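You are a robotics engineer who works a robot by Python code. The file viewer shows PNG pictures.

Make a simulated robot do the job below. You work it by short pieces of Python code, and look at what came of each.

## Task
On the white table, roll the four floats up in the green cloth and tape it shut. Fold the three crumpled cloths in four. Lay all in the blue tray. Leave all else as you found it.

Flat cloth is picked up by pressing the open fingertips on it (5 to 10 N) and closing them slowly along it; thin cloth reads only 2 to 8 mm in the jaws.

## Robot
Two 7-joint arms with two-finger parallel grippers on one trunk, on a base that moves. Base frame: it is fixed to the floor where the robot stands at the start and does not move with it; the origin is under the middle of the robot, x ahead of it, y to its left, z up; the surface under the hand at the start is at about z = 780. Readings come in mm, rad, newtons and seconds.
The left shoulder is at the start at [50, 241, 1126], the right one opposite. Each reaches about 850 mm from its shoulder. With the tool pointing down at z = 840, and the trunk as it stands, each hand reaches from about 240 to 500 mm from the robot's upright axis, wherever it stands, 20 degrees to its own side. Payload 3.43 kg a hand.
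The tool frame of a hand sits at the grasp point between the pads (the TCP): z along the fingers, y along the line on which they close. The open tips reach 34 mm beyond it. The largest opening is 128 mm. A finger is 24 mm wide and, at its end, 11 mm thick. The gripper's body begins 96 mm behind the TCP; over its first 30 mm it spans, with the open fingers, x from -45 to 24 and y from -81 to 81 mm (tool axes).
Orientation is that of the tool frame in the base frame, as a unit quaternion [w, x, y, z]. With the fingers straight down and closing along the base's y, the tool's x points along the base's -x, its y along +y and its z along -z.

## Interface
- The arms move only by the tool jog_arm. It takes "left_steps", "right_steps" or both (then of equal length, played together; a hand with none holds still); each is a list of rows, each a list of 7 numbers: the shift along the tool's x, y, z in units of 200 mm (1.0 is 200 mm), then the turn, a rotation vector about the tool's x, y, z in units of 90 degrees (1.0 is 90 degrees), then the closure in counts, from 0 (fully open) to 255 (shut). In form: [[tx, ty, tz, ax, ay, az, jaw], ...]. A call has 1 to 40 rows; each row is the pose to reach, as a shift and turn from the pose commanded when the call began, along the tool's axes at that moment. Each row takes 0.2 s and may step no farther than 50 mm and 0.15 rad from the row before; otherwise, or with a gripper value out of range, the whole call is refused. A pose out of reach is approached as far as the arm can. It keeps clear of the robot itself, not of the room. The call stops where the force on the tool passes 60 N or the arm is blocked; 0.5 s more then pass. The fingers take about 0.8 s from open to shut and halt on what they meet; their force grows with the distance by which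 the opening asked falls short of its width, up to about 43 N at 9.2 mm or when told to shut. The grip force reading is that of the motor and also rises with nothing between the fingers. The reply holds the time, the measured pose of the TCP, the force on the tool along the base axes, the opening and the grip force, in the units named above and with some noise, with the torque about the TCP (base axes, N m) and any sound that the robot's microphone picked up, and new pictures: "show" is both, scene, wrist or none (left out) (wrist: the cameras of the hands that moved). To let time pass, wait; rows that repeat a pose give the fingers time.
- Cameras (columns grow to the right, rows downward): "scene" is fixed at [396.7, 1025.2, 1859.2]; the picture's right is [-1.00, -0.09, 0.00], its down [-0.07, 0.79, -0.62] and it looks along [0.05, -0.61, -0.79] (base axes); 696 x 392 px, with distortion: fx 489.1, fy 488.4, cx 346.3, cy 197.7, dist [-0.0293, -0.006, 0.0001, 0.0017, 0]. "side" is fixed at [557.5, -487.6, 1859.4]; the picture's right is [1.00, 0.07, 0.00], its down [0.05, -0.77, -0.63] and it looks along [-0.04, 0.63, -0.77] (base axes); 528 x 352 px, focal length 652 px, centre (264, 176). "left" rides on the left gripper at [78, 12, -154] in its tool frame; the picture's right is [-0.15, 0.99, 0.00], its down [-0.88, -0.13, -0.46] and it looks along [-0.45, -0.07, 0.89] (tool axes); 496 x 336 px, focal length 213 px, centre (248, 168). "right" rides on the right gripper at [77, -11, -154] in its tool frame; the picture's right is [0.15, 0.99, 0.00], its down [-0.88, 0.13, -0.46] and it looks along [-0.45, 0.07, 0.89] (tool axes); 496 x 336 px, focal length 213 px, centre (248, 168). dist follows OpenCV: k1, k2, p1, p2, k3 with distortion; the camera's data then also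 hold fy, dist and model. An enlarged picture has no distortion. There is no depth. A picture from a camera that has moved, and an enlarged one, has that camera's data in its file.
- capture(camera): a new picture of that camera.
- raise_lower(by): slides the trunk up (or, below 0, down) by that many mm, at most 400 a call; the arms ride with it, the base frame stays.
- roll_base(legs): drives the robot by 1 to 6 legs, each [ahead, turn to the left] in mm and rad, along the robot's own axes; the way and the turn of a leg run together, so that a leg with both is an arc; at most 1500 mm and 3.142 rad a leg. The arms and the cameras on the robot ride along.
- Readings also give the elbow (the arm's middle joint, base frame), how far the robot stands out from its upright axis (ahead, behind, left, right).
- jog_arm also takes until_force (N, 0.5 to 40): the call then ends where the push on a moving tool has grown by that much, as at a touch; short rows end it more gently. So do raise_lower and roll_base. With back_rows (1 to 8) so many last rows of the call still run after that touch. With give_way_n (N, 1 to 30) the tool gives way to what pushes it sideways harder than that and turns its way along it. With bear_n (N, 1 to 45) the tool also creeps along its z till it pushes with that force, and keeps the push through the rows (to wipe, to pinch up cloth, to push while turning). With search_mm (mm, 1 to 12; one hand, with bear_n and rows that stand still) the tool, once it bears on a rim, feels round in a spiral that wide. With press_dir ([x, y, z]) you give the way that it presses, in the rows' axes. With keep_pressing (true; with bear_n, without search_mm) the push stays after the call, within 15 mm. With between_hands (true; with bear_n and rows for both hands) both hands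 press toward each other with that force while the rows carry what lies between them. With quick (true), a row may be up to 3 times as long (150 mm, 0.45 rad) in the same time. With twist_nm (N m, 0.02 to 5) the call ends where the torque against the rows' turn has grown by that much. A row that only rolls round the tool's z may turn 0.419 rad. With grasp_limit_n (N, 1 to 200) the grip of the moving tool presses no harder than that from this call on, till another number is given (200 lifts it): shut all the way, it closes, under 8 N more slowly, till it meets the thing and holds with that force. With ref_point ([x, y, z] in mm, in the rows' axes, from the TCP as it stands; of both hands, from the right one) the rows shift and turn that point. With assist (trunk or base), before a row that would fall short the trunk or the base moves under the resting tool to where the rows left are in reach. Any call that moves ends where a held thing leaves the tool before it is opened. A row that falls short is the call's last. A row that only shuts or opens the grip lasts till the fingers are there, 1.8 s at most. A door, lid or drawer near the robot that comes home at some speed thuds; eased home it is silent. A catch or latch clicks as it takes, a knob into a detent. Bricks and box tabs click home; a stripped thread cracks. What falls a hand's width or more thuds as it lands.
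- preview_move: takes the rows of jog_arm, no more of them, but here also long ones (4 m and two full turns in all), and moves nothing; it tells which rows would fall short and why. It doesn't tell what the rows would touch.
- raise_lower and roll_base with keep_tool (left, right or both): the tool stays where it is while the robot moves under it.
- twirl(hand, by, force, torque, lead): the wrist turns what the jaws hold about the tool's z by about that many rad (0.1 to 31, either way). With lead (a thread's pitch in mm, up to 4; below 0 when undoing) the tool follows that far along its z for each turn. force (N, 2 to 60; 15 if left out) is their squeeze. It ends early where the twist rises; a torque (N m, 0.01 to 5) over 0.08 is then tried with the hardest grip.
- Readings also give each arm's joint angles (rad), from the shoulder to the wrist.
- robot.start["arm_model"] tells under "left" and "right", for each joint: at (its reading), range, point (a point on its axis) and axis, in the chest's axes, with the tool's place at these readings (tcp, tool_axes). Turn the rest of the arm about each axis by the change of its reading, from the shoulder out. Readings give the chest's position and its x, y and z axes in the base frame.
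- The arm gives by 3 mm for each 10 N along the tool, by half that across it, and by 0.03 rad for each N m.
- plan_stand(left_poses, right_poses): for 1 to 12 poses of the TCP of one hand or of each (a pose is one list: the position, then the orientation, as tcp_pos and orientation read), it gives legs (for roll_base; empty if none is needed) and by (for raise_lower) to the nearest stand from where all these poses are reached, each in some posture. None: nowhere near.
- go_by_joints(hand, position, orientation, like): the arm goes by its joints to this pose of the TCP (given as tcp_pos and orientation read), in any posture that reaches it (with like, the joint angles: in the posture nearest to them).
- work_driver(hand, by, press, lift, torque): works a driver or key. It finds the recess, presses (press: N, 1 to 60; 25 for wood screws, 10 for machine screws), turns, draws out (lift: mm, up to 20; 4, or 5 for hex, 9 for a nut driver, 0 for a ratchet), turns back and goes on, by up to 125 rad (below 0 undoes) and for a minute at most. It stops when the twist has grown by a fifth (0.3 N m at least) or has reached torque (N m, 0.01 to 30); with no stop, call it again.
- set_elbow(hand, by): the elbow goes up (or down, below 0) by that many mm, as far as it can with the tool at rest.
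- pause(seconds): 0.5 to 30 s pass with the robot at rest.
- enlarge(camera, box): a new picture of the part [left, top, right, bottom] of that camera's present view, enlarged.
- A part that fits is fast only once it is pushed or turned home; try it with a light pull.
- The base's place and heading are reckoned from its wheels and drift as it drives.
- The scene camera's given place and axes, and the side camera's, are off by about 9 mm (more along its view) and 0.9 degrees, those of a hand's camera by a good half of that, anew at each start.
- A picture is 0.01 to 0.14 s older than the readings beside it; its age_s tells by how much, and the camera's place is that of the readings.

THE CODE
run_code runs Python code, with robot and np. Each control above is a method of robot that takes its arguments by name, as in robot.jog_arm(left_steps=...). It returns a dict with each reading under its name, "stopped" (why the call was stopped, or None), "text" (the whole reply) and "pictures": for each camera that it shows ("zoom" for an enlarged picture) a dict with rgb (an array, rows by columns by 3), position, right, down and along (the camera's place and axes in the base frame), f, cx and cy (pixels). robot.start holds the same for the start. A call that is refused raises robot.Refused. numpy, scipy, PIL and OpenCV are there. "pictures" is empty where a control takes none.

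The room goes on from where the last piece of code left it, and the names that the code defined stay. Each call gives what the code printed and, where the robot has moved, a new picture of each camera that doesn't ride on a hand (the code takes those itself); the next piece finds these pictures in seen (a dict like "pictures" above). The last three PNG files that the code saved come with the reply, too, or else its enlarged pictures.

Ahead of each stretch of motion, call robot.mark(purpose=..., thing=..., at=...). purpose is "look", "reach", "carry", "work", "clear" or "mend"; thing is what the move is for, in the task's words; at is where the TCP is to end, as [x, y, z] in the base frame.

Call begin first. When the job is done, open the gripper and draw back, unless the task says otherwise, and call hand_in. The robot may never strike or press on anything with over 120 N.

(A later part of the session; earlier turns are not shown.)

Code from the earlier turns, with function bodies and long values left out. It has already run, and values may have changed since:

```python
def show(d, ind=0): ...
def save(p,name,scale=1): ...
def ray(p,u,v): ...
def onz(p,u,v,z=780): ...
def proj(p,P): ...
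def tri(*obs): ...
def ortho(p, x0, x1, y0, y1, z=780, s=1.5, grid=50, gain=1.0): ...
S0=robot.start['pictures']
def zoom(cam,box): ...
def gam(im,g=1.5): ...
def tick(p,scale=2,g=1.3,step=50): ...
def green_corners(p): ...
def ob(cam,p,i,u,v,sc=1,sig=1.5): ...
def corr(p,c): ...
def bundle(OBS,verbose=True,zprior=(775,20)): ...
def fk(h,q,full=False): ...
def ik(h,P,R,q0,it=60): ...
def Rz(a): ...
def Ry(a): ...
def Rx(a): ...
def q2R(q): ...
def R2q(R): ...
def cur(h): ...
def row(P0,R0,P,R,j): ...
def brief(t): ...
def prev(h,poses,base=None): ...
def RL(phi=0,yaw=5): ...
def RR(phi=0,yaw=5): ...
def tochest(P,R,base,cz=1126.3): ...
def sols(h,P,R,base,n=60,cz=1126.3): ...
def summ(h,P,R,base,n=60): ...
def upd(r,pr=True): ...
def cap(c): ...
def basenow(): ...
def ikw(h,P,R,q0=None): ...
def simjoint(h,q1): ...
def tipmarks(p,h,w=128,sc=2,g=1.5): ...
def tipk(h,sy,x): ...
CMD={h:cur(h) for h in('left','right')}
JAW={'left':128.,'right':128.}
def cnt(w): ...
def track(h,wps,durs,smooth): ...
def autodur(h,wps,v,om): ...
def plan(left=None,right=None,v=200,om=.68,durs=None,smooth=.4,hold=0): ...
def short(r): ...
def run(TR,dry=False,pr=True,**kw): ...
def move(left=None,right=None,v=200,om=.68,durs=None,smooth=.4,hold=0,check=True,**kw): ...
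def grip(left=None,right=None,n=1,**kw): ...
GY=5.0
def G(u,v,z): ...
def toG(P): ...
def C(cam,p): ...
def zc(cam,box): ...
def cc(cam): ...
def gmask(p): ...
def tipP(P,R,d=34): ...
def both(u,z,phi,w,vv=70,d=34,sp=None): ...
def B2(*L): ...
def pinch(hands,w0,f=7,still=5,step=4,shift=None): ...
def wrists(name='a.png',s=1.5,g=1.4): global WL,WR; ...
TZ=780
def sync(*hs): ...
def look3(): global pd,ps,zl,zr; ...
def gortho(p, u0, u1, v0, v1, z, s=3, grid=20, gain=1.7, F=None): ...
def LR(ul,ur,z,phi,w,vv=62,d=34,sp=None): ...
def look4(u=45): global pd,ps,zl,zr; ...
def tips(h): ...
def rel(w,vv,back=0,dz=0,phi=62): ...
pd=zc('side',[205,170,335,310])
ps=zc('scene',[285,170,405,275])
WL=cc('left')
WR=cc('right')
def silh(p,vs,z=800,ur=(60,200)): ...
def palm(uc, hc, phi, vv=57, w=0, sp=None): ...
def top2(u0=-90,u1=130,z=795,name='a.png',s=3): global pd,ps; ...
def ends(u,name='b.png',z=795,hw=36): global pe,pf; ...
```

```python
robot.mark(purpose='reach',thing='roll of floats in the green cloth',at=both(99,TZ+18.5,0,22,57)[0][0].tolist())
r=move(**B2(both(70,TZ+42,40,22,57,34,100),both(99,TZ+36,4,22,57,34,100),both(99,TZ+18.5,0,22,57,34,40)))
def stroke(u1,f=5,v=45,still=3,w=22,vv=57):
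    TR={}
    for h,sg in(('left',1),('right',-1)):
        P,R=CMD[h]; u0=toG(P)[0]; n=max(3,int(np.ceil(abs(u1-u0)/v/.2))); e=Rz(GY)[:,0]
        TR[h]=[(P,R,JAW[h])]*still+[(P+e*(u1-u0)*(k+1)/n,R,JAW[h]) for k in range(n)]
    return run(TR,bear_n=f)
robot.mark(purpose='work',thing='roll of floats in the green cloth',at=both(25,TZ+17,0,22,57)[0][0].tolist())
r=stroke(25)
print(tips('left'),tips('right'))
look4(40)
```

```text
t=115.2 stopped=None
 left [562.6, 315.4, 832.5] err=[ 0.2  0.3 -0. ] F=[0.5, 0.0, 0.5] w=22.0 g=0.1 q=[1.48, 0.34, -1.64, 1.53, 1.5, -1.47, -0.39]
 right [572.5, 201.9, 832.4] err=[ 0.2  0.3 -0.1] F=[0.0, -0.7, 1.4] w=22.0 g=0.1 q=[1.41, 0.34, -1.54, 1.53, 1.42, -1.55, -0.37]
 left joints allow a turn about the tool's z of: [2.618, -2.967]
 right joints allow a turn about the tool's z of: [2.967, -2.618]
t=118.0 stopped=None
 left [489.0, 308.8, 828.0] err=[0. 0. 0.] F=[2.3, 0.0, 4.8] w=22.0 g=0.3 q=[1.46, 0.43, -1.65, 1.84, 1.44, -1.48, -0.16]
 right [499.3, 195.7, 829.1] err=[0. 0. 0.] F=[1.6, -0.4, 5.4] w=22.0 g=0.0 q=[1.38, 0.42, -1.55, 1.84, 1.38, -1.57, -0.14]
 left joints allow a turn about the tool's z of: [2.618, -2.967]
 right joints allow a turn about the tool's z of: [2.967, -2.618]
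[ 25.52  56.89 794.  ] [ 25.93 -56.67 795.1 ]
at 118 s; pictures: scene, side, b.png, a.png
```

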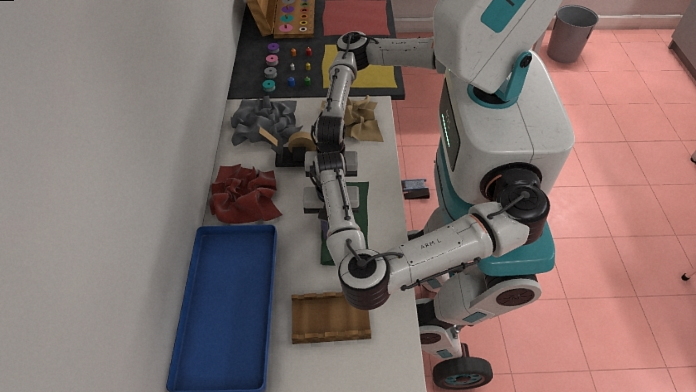

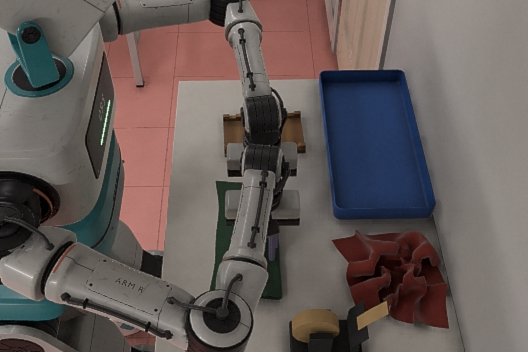

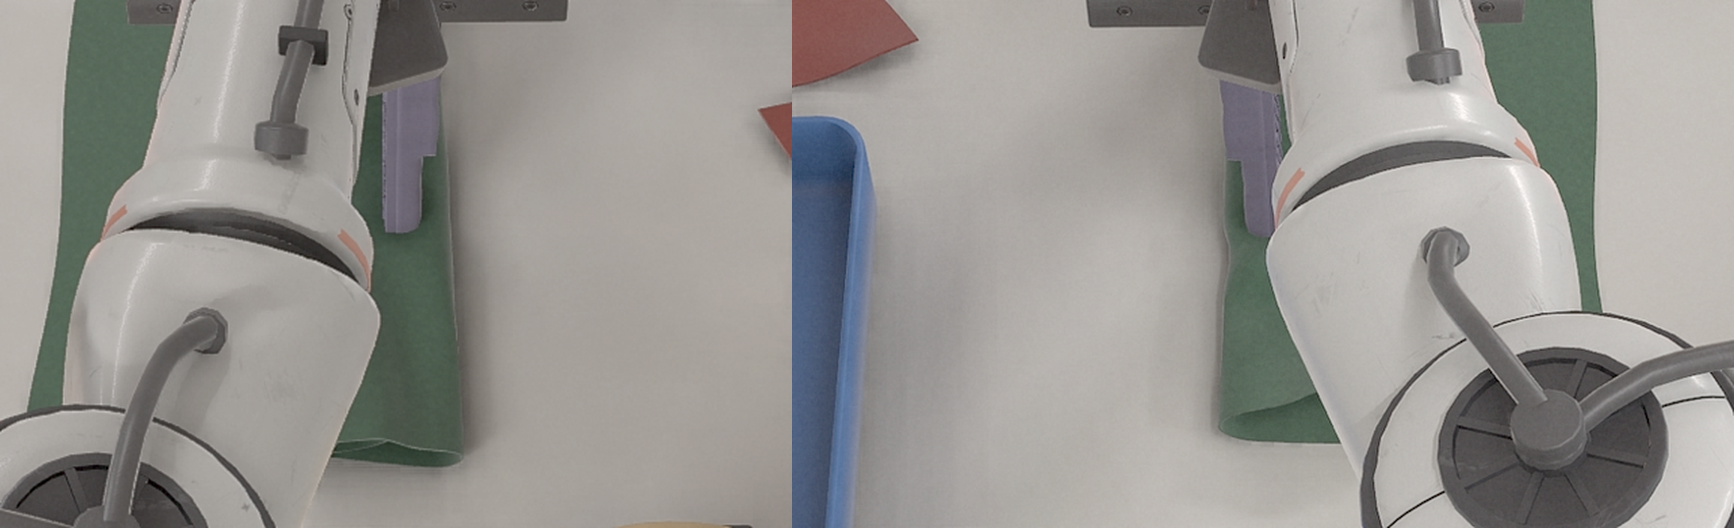

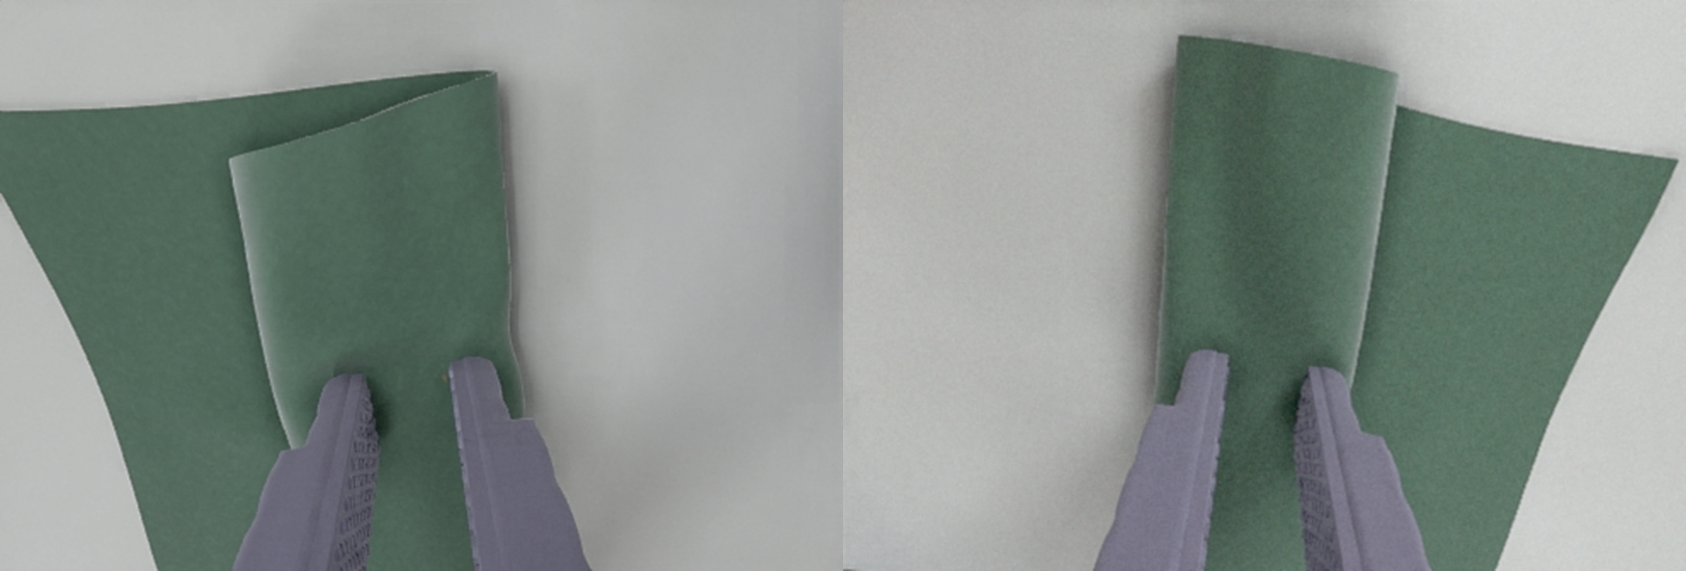

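```python
def wtop(u0=-110,u1=110,z=793,name='a.png'):
    global WL,WR
    WL=cc('left'); WR=cc('right')
    save(np.concatenate([gortho(WL,u0,u1,0,160,z,4),gortho(WR,u0,u1,-160,0,z,4)],0),name)
wtop()
```

```text
at 118 s; pictures: a.png
```

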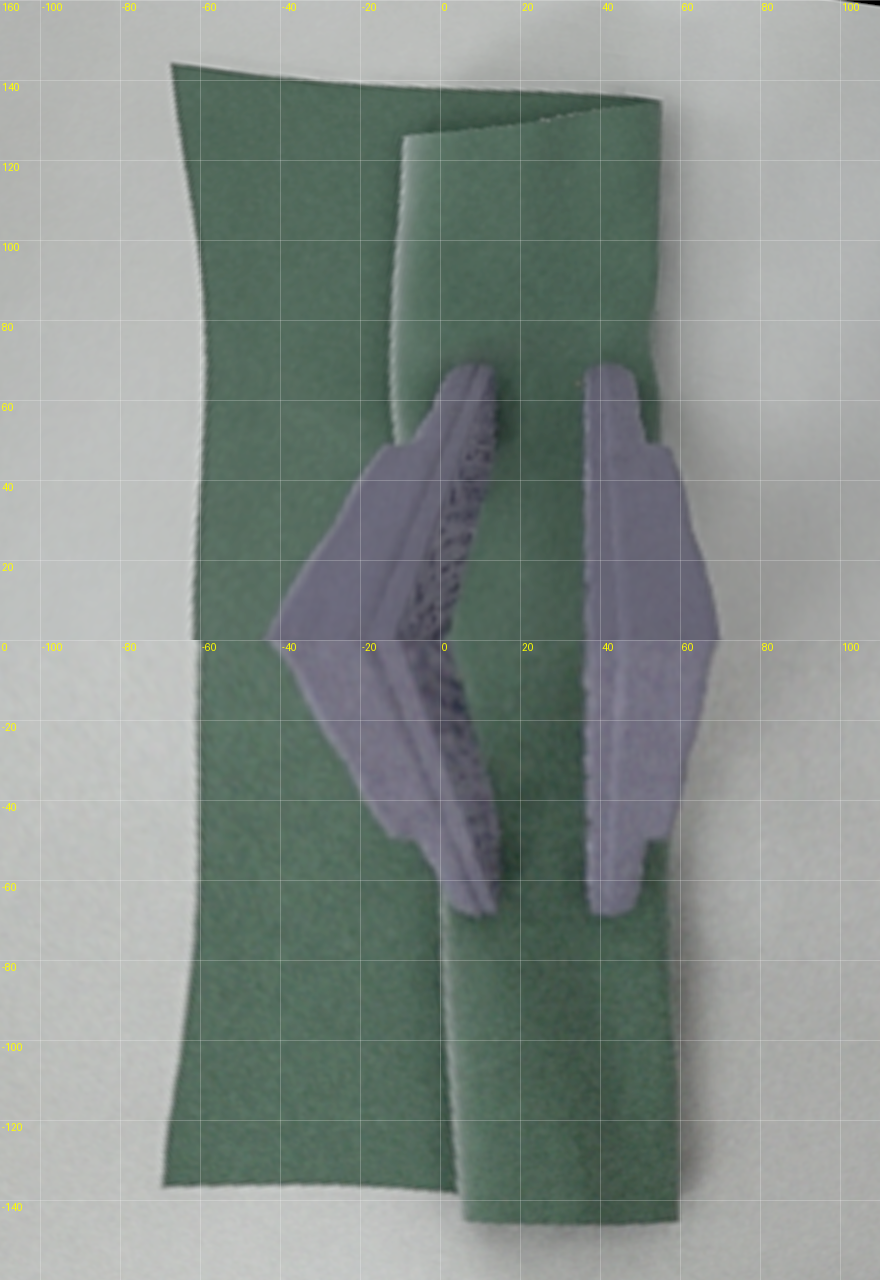

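```python
e=Rz(GY)[:,0]; ez=np.array([0,0,1.])
PLc,PRc=CMD['left'][0],CMD['right'][0]
robot.mark(purpose='work',thing='roll of floats in the green cloth',at=(PLc-e*68+ez*3.5).tolist())
r=move(left=[(PLc-e*12+ez*2.2,None,None),(PLc-e*68+ez*3.5,None,None)],right=[(PRc-e*12+ez*1.2,None,None),(PRc-e*68+ez*2.5,None,None)],v=45,smooth=.2)
print(tips('left'),tips('right'))
wtop(); ends(0)
```

```text
t=120.3 stopped=None
 left [421.2, 303.6, 830.1] err=[-0.1  0.7 -1.4] F=[2.0, 1.3, 0.5] w=22.0 g=0.0 q=[1.44, 0.45, -1.65, 2.08, 1.4, -1.5, 0.06]
 right [431.2, 189.1, 829.6] err=[-0.4 -0.7 -2. ] F=[0.5, -0.1, 0.8] w=22.0 g=0.1 q=[1.35, 0.44, -1.56, 2.08, 1.35, -1.6, 0.07]
 left joints allow a turn about the tool's z of: [2.618, -2.793]
 right joints allow a turn about the tool's z of: [2.967, -2.618]
[-42.66  57.73 796.1 ] [-42.64 -57.36 795.6 ]
at 121 s; pictures: scene, side, a.png, b.png
```

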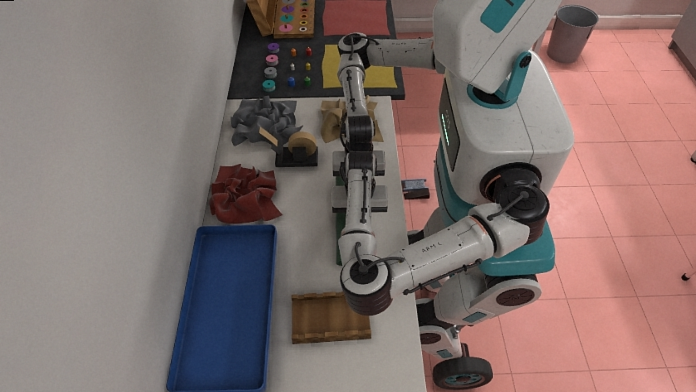

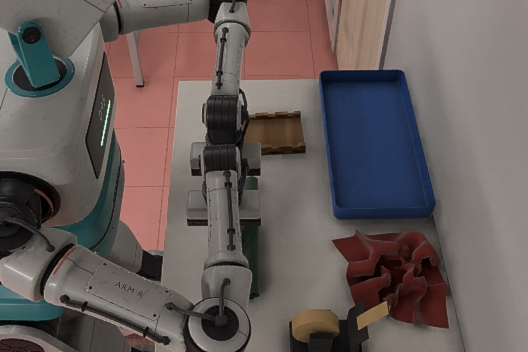

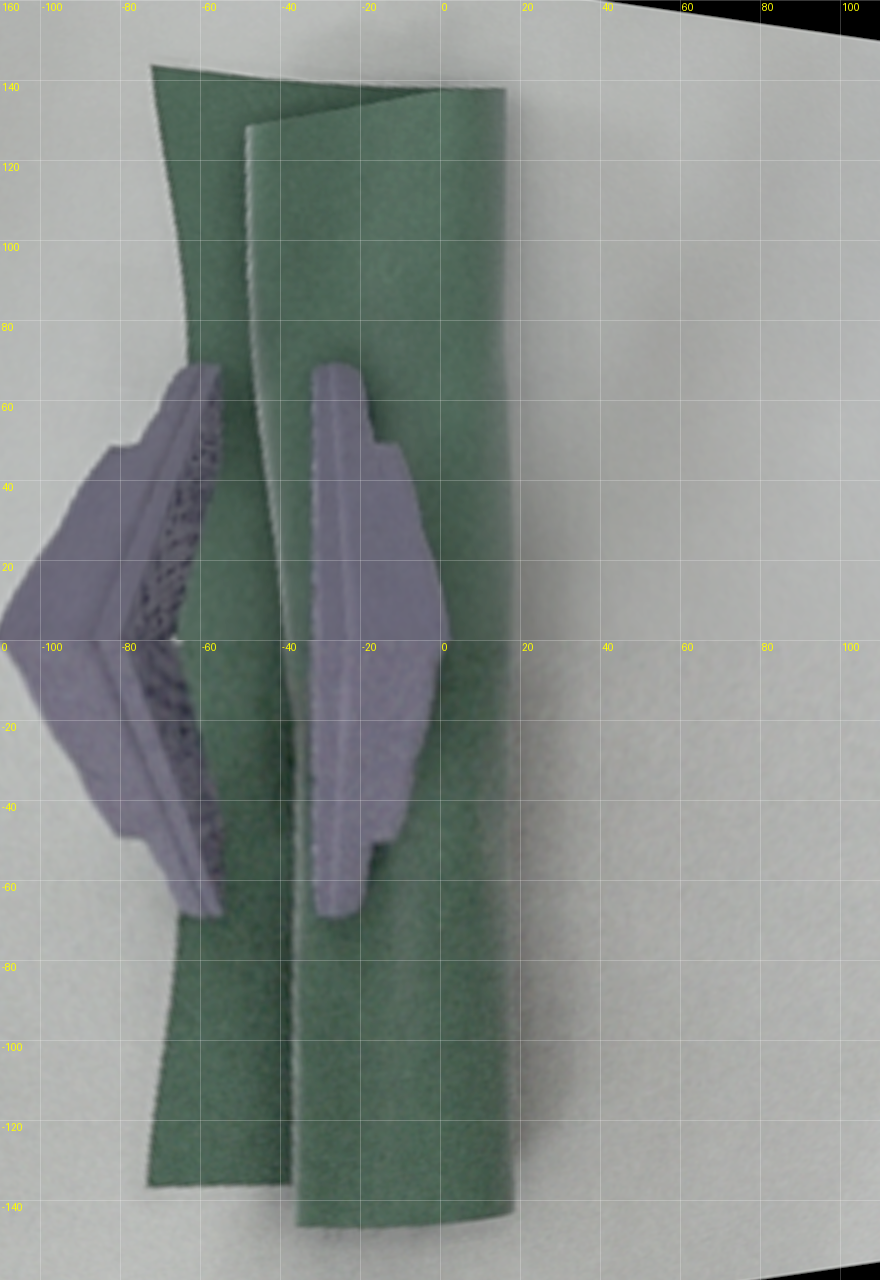

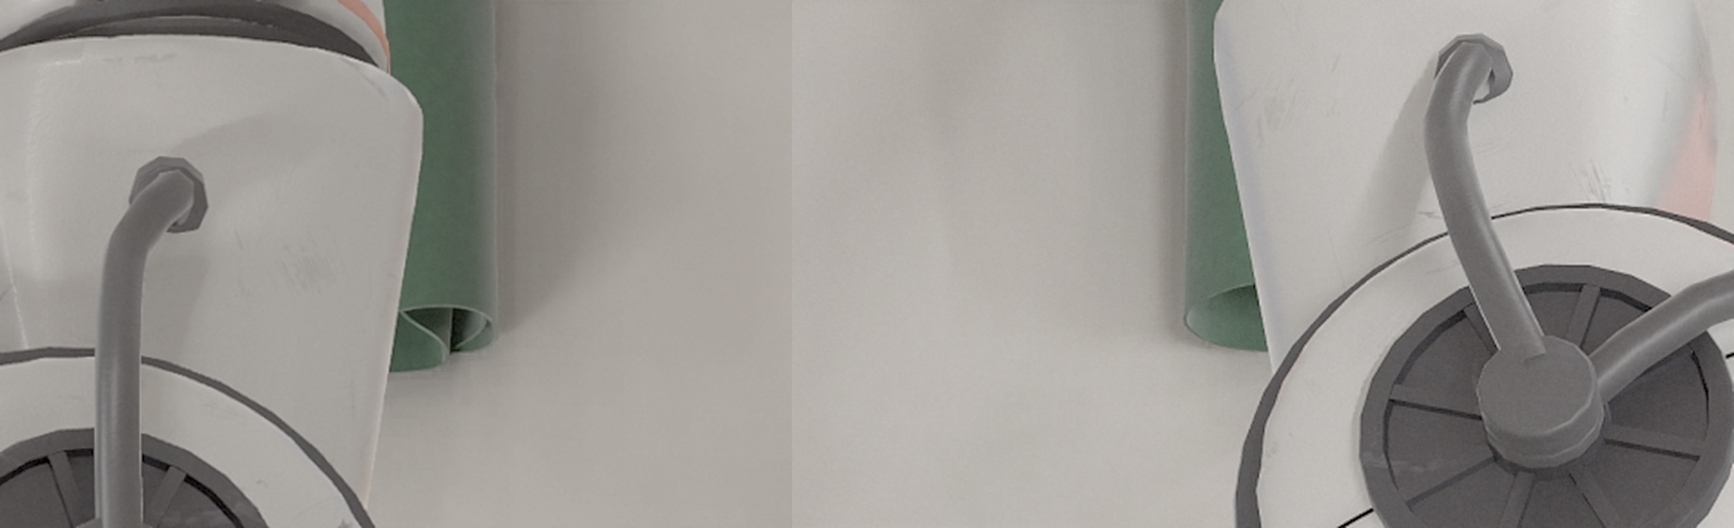

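```python
sync()
robot.mark(purpose='reach',thing='roll of floats in the green cloth',at=both(-14,TZ+5,0,80,57)[0][0].tolist())
r=move(**B2(LR(-40,-40,TZ+34,0,30,57,sp=60),LR(-16,-12,TZ+36,0,82,57,sp=45),LR(-15,-11,TZ+5,0,82,57,sp=50)),pr=False)
r=grip(left=52,right=47,n=1,grasp_limit_n=12)
wtop()
```

```text
t=128.8 stopped=None
 left [448.2, 304.8, 819.3] err=[-0.6 -0.4  0.3] F=[2.1, -1.9, 1.2] w=52.2 g=0.0 q=[1.44, 0.44, -1.67, 1.98, 1.4, -1.48, -0.03]
 right [462.7, 191.8, 818.5] err=[-0.  -0.2 -0.5] F=[0.1, -0.9, -0.3] w=46.2 g=0.1 q=[1.33, 0.44, -1.56, 1.96, 1.34, -1.57, -0.04]
 left_mean force: [2.15, -1.96, 1.22]
 right_mean force: [0.15, -0.89, -0.3]
 left joints allow a turn about the tool's z of: [2.618, -2.967]
 right joints allow a turn about the tool's z of: [2.793, -2.618]
at 129 s; pictures: scene, side, a.png
```

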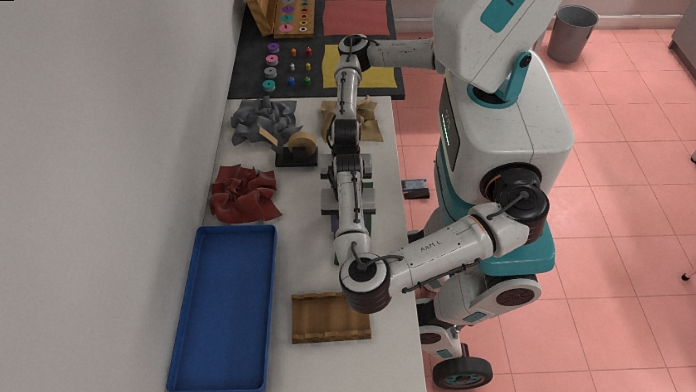

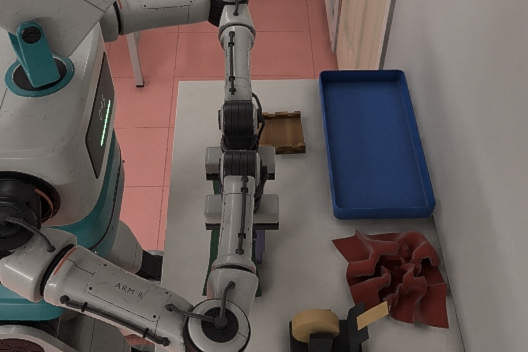

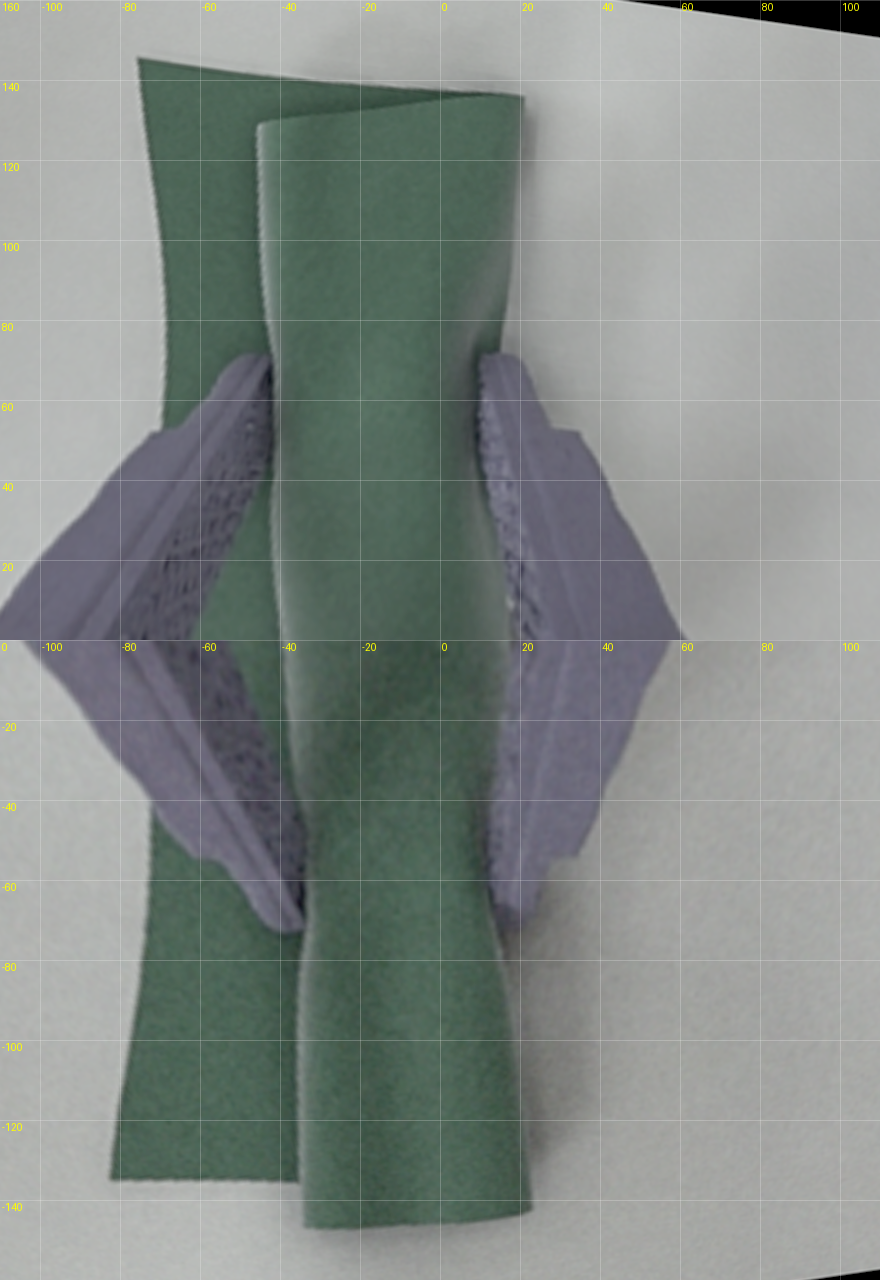

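```python
robot.mark(purpose='carry',thing='roll of floats in the green cloth',at=both(98,TZ+5,0,42,57)[0][0].tolist())
r=move(**B2(LR(-12,-10,TZ+5,0,42,57),LR(98,98,TZ+5.5,0,42,57)),durs=[.6,1.8])
wtop(-20,180)
```

```text
t=132.7 stopped=None
 left [561.4, 314.2, 819.6] err=[ 0.  -0.8  0.1] F=[1.0, 1.3, 1.1] w=42.2 g=0.6 q=[1.44, 0.34, -1.62, 1.52, 1.46, -1.48, -0.39]
 right [572.0, 201.7, 819.5] err=[ 0.7  0.2 -0. ] F=[-0.8, -0.7, 0.1] w=42.5 g=0.2 q=[1.38, 0.35, -1.53, 1.52, 1.39, -1.54, -0.38]
 left joints allow a turn about the tool's z of: [2.618, -2.967]
 right joints allow a turn about the tool's z of: [2.967, -2.618]
at 133 s; pictures: scene, side, a.png
```

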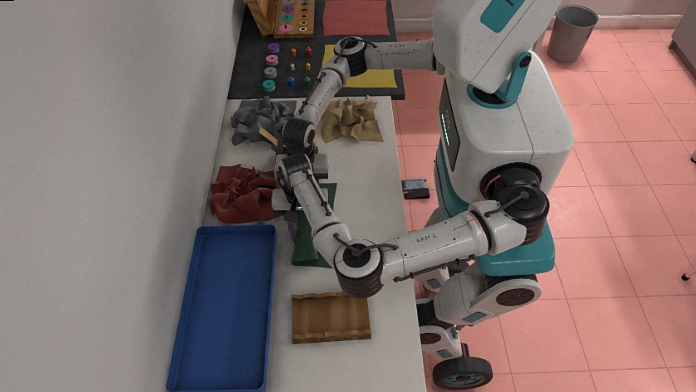

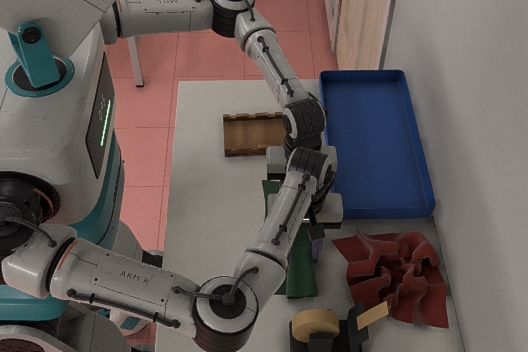

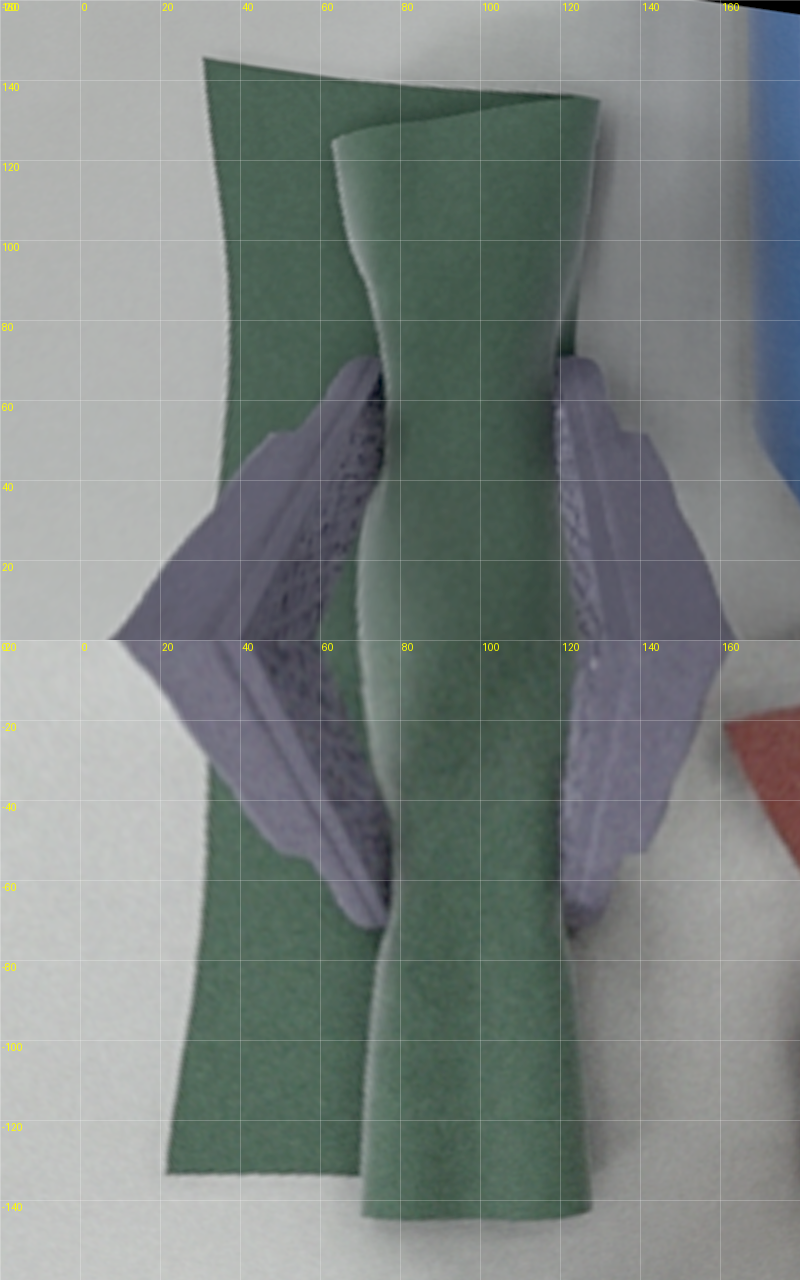

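```python
robot.mark(purpose='clear',thing='roll of floats in the green cloth',at=both(98,TZ+40,0,56,57)[0][0].tolist())
r=grip(left=56,right=56,pr=False)
robot.mark(purpose='reach',thing='roll of floats in the green cloth',at=both(130,TZ+17,0,22,57)[0][0].tolist())
r=move(**B2(both(98,TZ+42,0,56,57,34,70),both(132,TZ+40,0,22,57,34,40),both(131,TZ+17,0,22,57,34,40)),grasp_limit_n=200)
robot.mark(purpose='work',thing='roll of floats in the green cloth',at=both(0,TZ+17,0,22,57)[0][0].tolist())
r=move(**B2(both(110,TZ+16.5,0,22,57),both(0,TZ+16.5,0,22,57)),v=45,smooth=.2)
print(tips('left'),tips('right'))
wtop(-60,140)
```

```text
t=136.2 stopped=None
 left [594.5, 317.4, 831.0] err=[ 0.2 -0.5 -0. ] F=[2.0, 0.1, 1.8] w=22.2 g=0.1 q=[1.47, 0.29, -1.61, 1.36, 1.49, -1.49, -0.5]
 right [604.7, 204.7, 831.2] err=[0.5 0.4 0.2] F=[0.5, 1.2, 2.7] w=22.5 g=0.1 q=[1.41, 0.3, -1.52, 1.38, 1.42, -1.54, -0.48]
 left joints allow a turn about the tool's z of: [2.443, -2.967]
 right joints allow a turn about the tool's z of: [2.967, -2.443]
t=139.9 stopped=None
 left [464.1, 306.5, 830.6] err=[0.3 0.  0.1] F=[1.7, 0.1, 0.9] w=22.2 g=0.1 q=[1.47, 0.44, -1.66, 1.93, 1.44, -1.49, -0.08]
 right [473.9, 192.8, 830.8] err=[ 0.2 -0.1  0.3] F=[1.8, -0.3, 0.0] w=22.5 g=0.2 q=[1.37, 0.44, -1.55, 1.93, 1.38, -1.58, -0.07]
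 left joints allow a turn about the tool's z of: [2.618, -2.967]
 right joints allow a turn about the tool's z of: [2.967, -2.618]
[  0.29  57.02 796.6 ] [  0.14 -57.1  796.8 ]
at 140 s; pictures: scene, side, a.png
```

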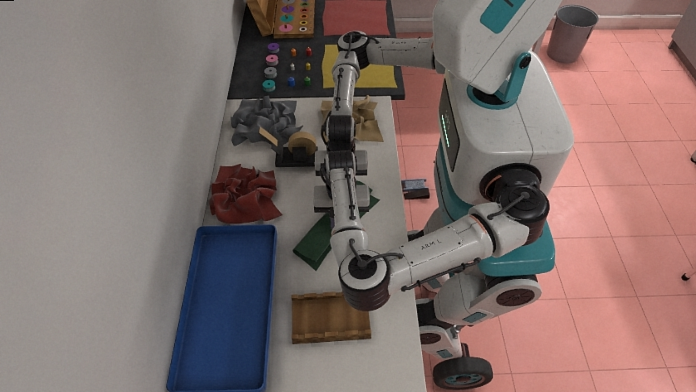

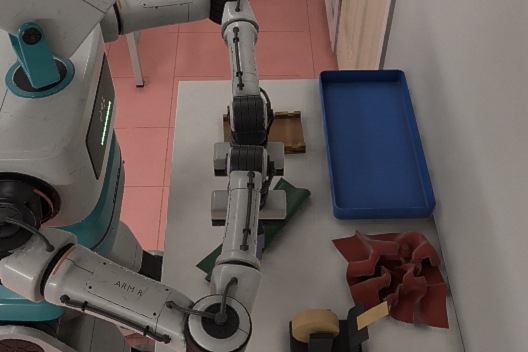

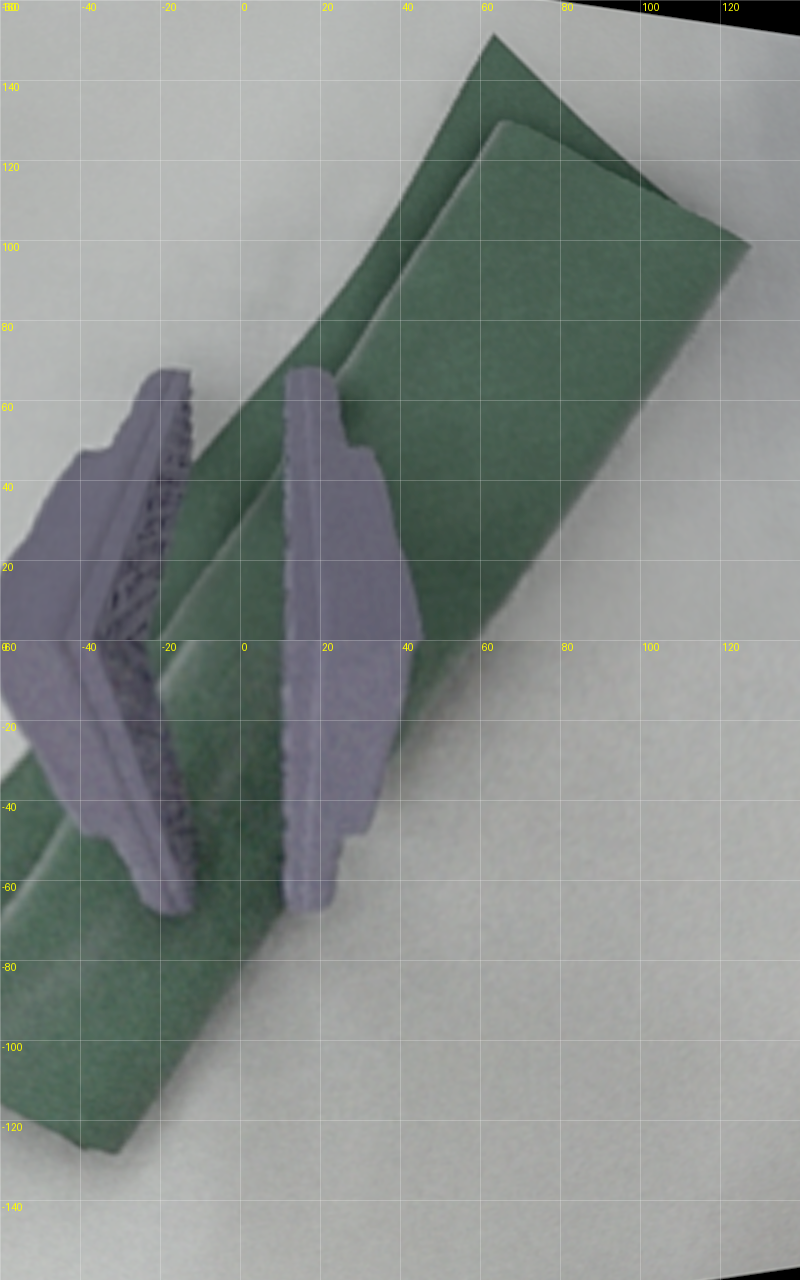

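```python
def pair(cu,cv,z,yaw,w,vv=57,phi=0,sp=None,du=(0,0)):
    out=[]
    for sg,RF,d in((1,RL,du[0]),(-1,RR,du[1])):
        R=RF(phi,GY+yaw); o=Rz(yaw)@np.array([d,sg*vv,0]); P=tipP(G(cu+o[0],cv+o[1],z),R)
        out.append((P,R,w) if sp is None else (P,R,w,sp))
    return tuple(out)
robot.mark(purpose='mend',thing='roll of floats in the green cloth',at=pair(22,0,TZ+50,-35,86)[0][0].tolist())
r=move(**B2(pair(0,0,TZ+45,0,22,sp=70),pair(22,0,TZ+52,-35,86,sp=80)))
WL=cc('left'); WR=cc('right')
save(np.concatenate([gortho(WL,-130,150,-160,160,795),gortho(WR,-130,150,-160,160,795)],1),'a.png')
```

```text
t=142.1 stopped=None
 left [519.1, 300.3, 866.1] err=[-0.  -0.7  0.1] F=[1.3, 0.8, 1.1] w=85.5 g=0.0 q=[1.53, 0.36, -1.59, 1.71, 1.53, -1.55, -0.85]
 right [462.2, 202.1, 866.3] err=[ 0.1 -0.2  0.3] F=[0.8, -0.3, 0.2] w=85.5 g=0.0 q=[1.4, 0.4, -1.46, 1.97, 1.44, -1.66, 0.6]
 left joints allow a turn about the tool's z of: [2.094, -2.967]
 right joints allow a turn about the tool's z of: [2.443, -2.618]
at 142 s; pictures: scene, side, a.png
```

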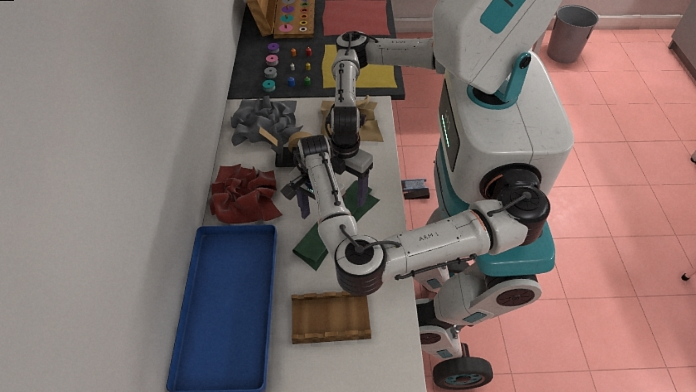

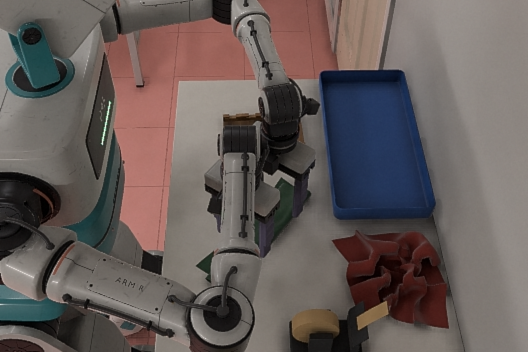

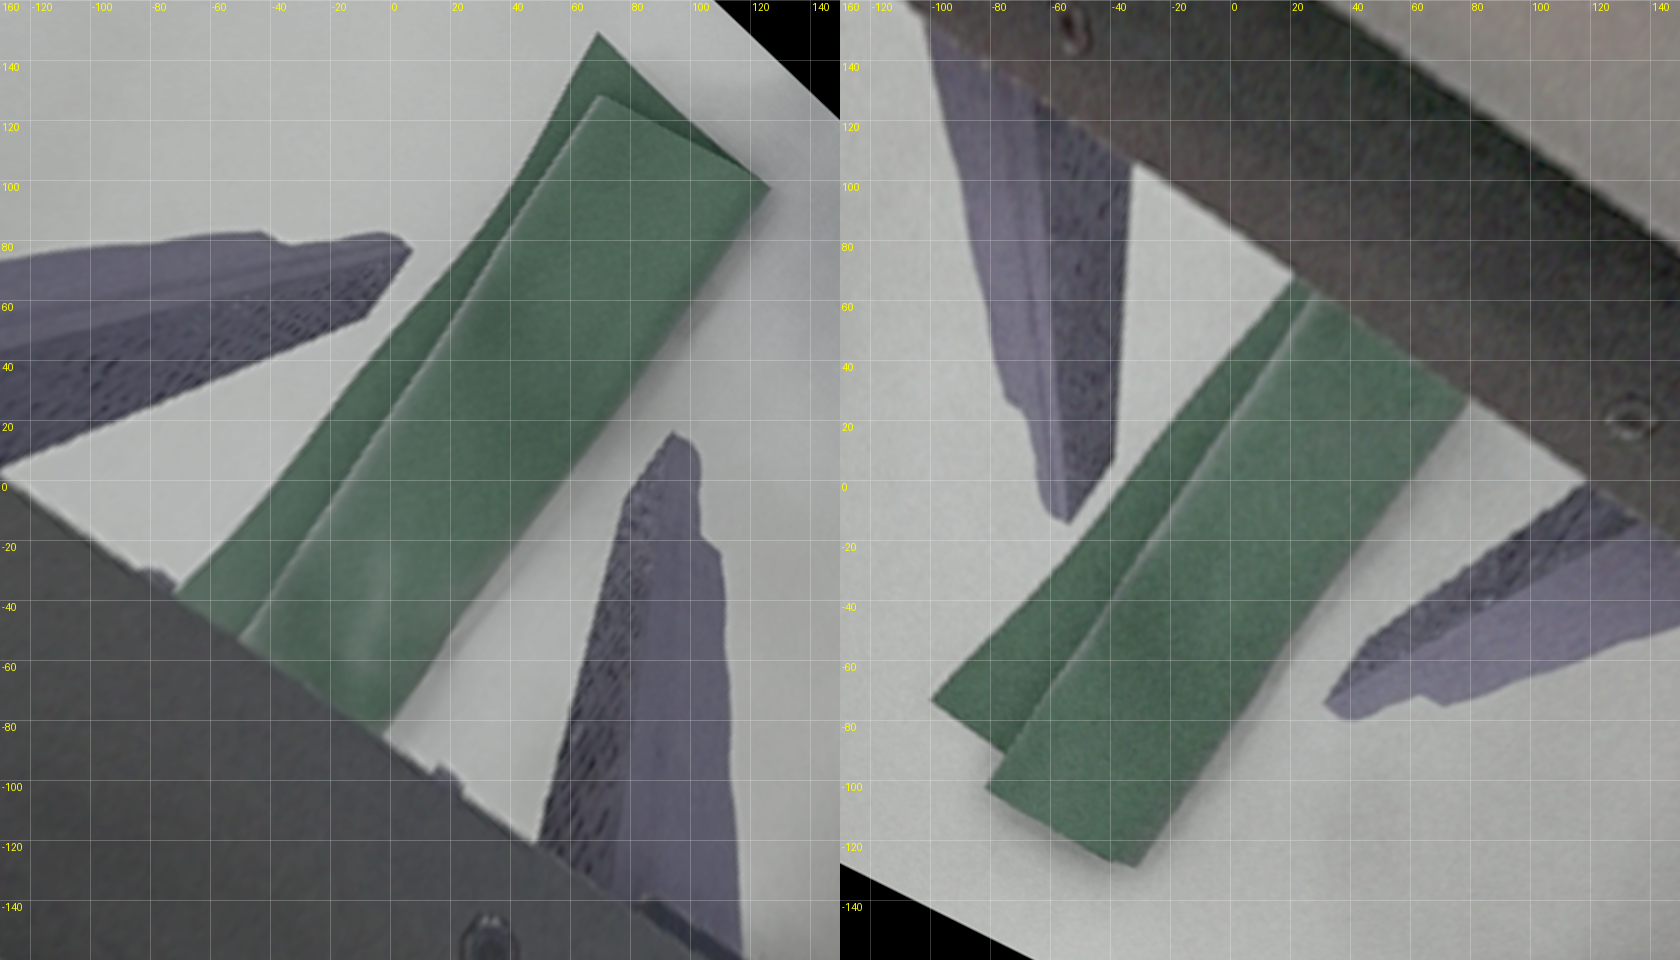

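```python
r=move(**B2(pair(20.5,-1,TZ+22,-34,82,sp=70),pair(20.5,-1,TZ+5,-34,74,sp=40)),pr=False)
r=grip(left=56,right=53)
robot.mark(purpose='carry',thing='roll of floats in the green cloth',at=pair(108,0,TZ+5,0,56)[0][0].tolist())
def ww(p,a,b): return ((p[0][0],p[0][1],a),(p[1][0],p[1][1],b))
r=move(**B2(ww(pair(64,-.5,TZ+5,-17,0),56,53),ww(pair(108,0,TZ+5,0,0),56,53)),v=60)
wtop(-20,180)
```

```text
t=144.6 stopped=None
 left [516.7, 299.7, 819.0] err=[-0.2 -0.7 -0. ] F=[1.5, 0.2, 0.4] w=56.5 g=0.0 q=[1.46, 0.36, -1.66, 1.7, 1.45, -1.46, -0.82]
 right [461.9, 200.8, 818.9] err=[ 0.3  0.1 -0.1] F=[-0.8, 0.0, 1.3] w=53.5 g=0.0 q=[1.32, 0.41, -1.55, 1.94, 1.34, -1.58, 0.56]
 left_mean force: [1.5, 0.27, 0.43]
 right_mean force: [-0.78, -0.03, 1.33]
 left joints allow a turn about the tool's z of: [2.094, -2.967]
 right joints allow a turn about the tool's z of: [2.618, -2.618]
t=147.6 stopped=None
 left [571.2, 315.2, 819.0] err=[-0.2 -0.7 -0. ] F=[-0.3, 1.0, -0.3] w=56.5 g=0.1 q=[1.44, 0.32, -1.61, 1.47, 1.45, -1.48, -0.42]
 right [581.4, 202.4, 819.4] err=[0.1 0.1 0.4] F=[-0.2, -0.2, -0.8] w=53.5 g=0.2 q=[1.38, 0.33, -1.53, 1.48, 1.4, -1.53, -0.41]
 left joints allow a turn about the tool's z of: [2.443, -2.967]
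 right joints allow a turn about the tool's z of: [2.967, -2.618]
at 148 s; pictures: scene, side, a.png
```

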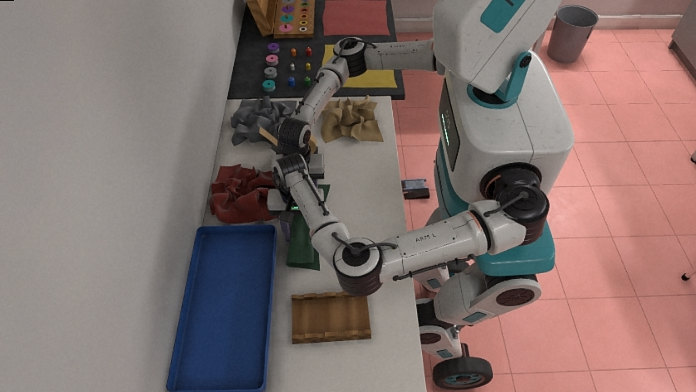

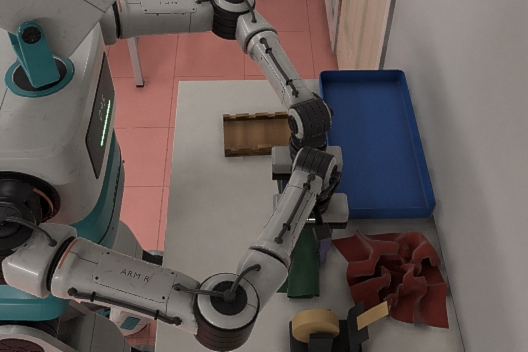

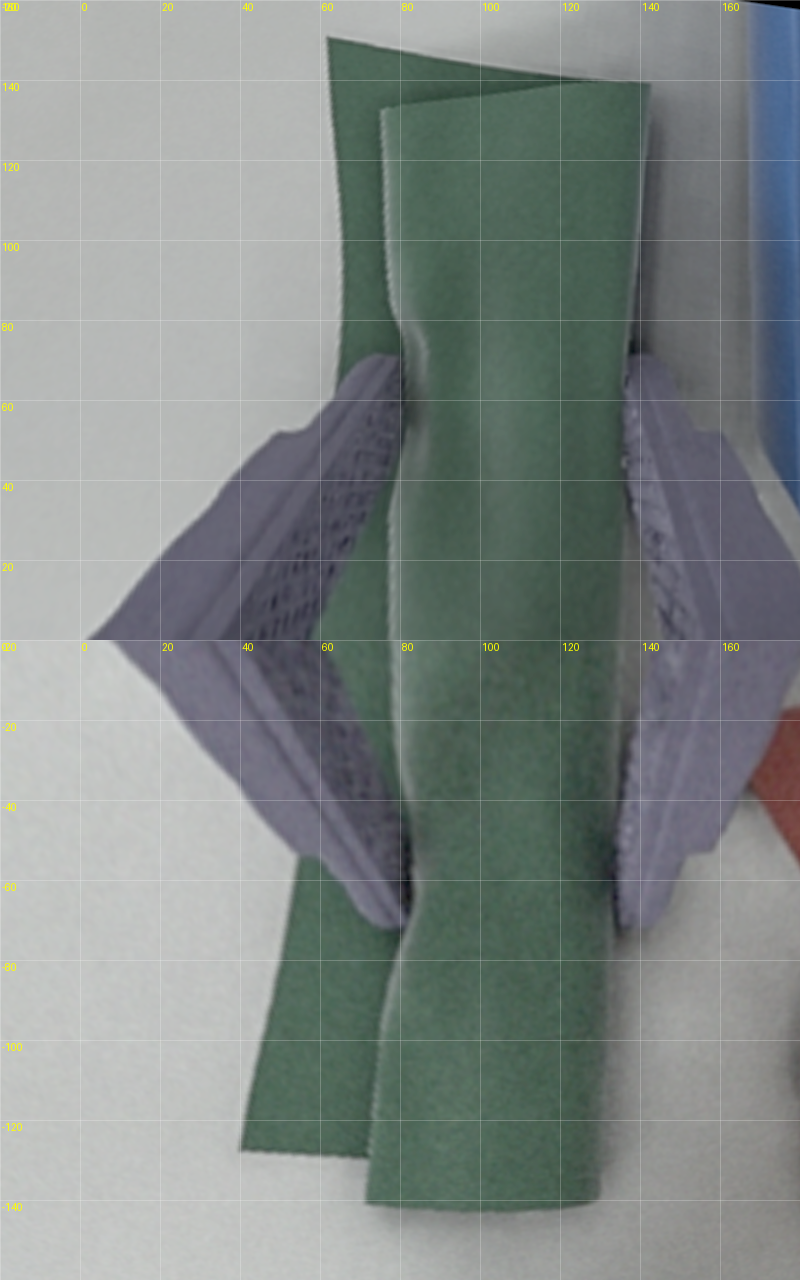

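```python
robot.mark(purpose='reach',thing='roll of floats in the green cloth',at=both(134,TZ+22,0,16,57)[0][0].tolist())
r=move(**B2(both(108,TZ+10,0,66,57,34,20),both(108,TZ+36,0,66,57,34,60),LR(135,133,TZ+36,0,16,57,sp=35),LR(135,133,TZ+22,0,16,57,sp=40)))
def stroke2(d,f=4.5,v=45,still=4):
    TR={}; n=max(3,int(np.ceil(np.max(np.abs(d))/v/.2))); e=Rz(GY)[:,0]
    for h,dd in zip(('left','right'),d):
        P,R=CMD[h]; TR[h]=[(P,R,JAW[h])]*still+[(P-e*dd*(k+1)/n,R,JAW[h]) for k in range(n)]
    return run(TR,bear_n=f)
robot.mark(purpose='work',thing='roll of floats in the green cloth',at=both(75,TZ+17,0,16,57)[0][0].tolist())
r=stroke2((58,60))
print(tips('left'),tips('right'))
wtop(-20,180)
```

```text
t=150.6 stopped=None
 left [597.9, 318.1, 836.0] err=[-0.4 -0.2 -0. ] F=[0.8, -0.1, 1.5] w=16.2 g=0.1 q=[1.47, 0.29, -1.59, 1.35, 1.49, -1.5, -0.51]
 right [606.7, 204.7, 836.3] err=[0.5 0.2 0.3] F=[0.5, 0.1, 2.3] w=16.5 g=0.0 q=[1.42, 0.29, -1.52, 1.37, 1.43, -1.55, -0.49]
 left joints allow a turn about the tool's z of: [2.443, -2.793]
 right joints allow a turn about the tool's z of: [2.967, -2.443]
t=153.2 stopped=None
 left [540.4, 312.7, 828.7] err=[0. 0. 0.] F=[0.9, 0.7, 3.8] w=16.2 g=0.1 q=[1.44, 0.37, -1.6, 1.62, 1.44, -1.5, -0.32]
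 right [547.2, 199.8, 829.6] err=[0. 0. 0.] F=[1.3, 0.3, 3.4] w=16.2 g=0.3 q=[1.39, 0.38, -1.53, 1.64, 1.4, -1.56, -0.3]
 left joints allow a turn about the tool's z of: [2.618, -2.793]
 right joints allow a turn about the tool's z of: [2.967, -2.618]
[ 76.93  56.45 794.7 ] [ 73.82 -56.56 795.6 ]
at 153 s; pictures: scene, side, a.png
```

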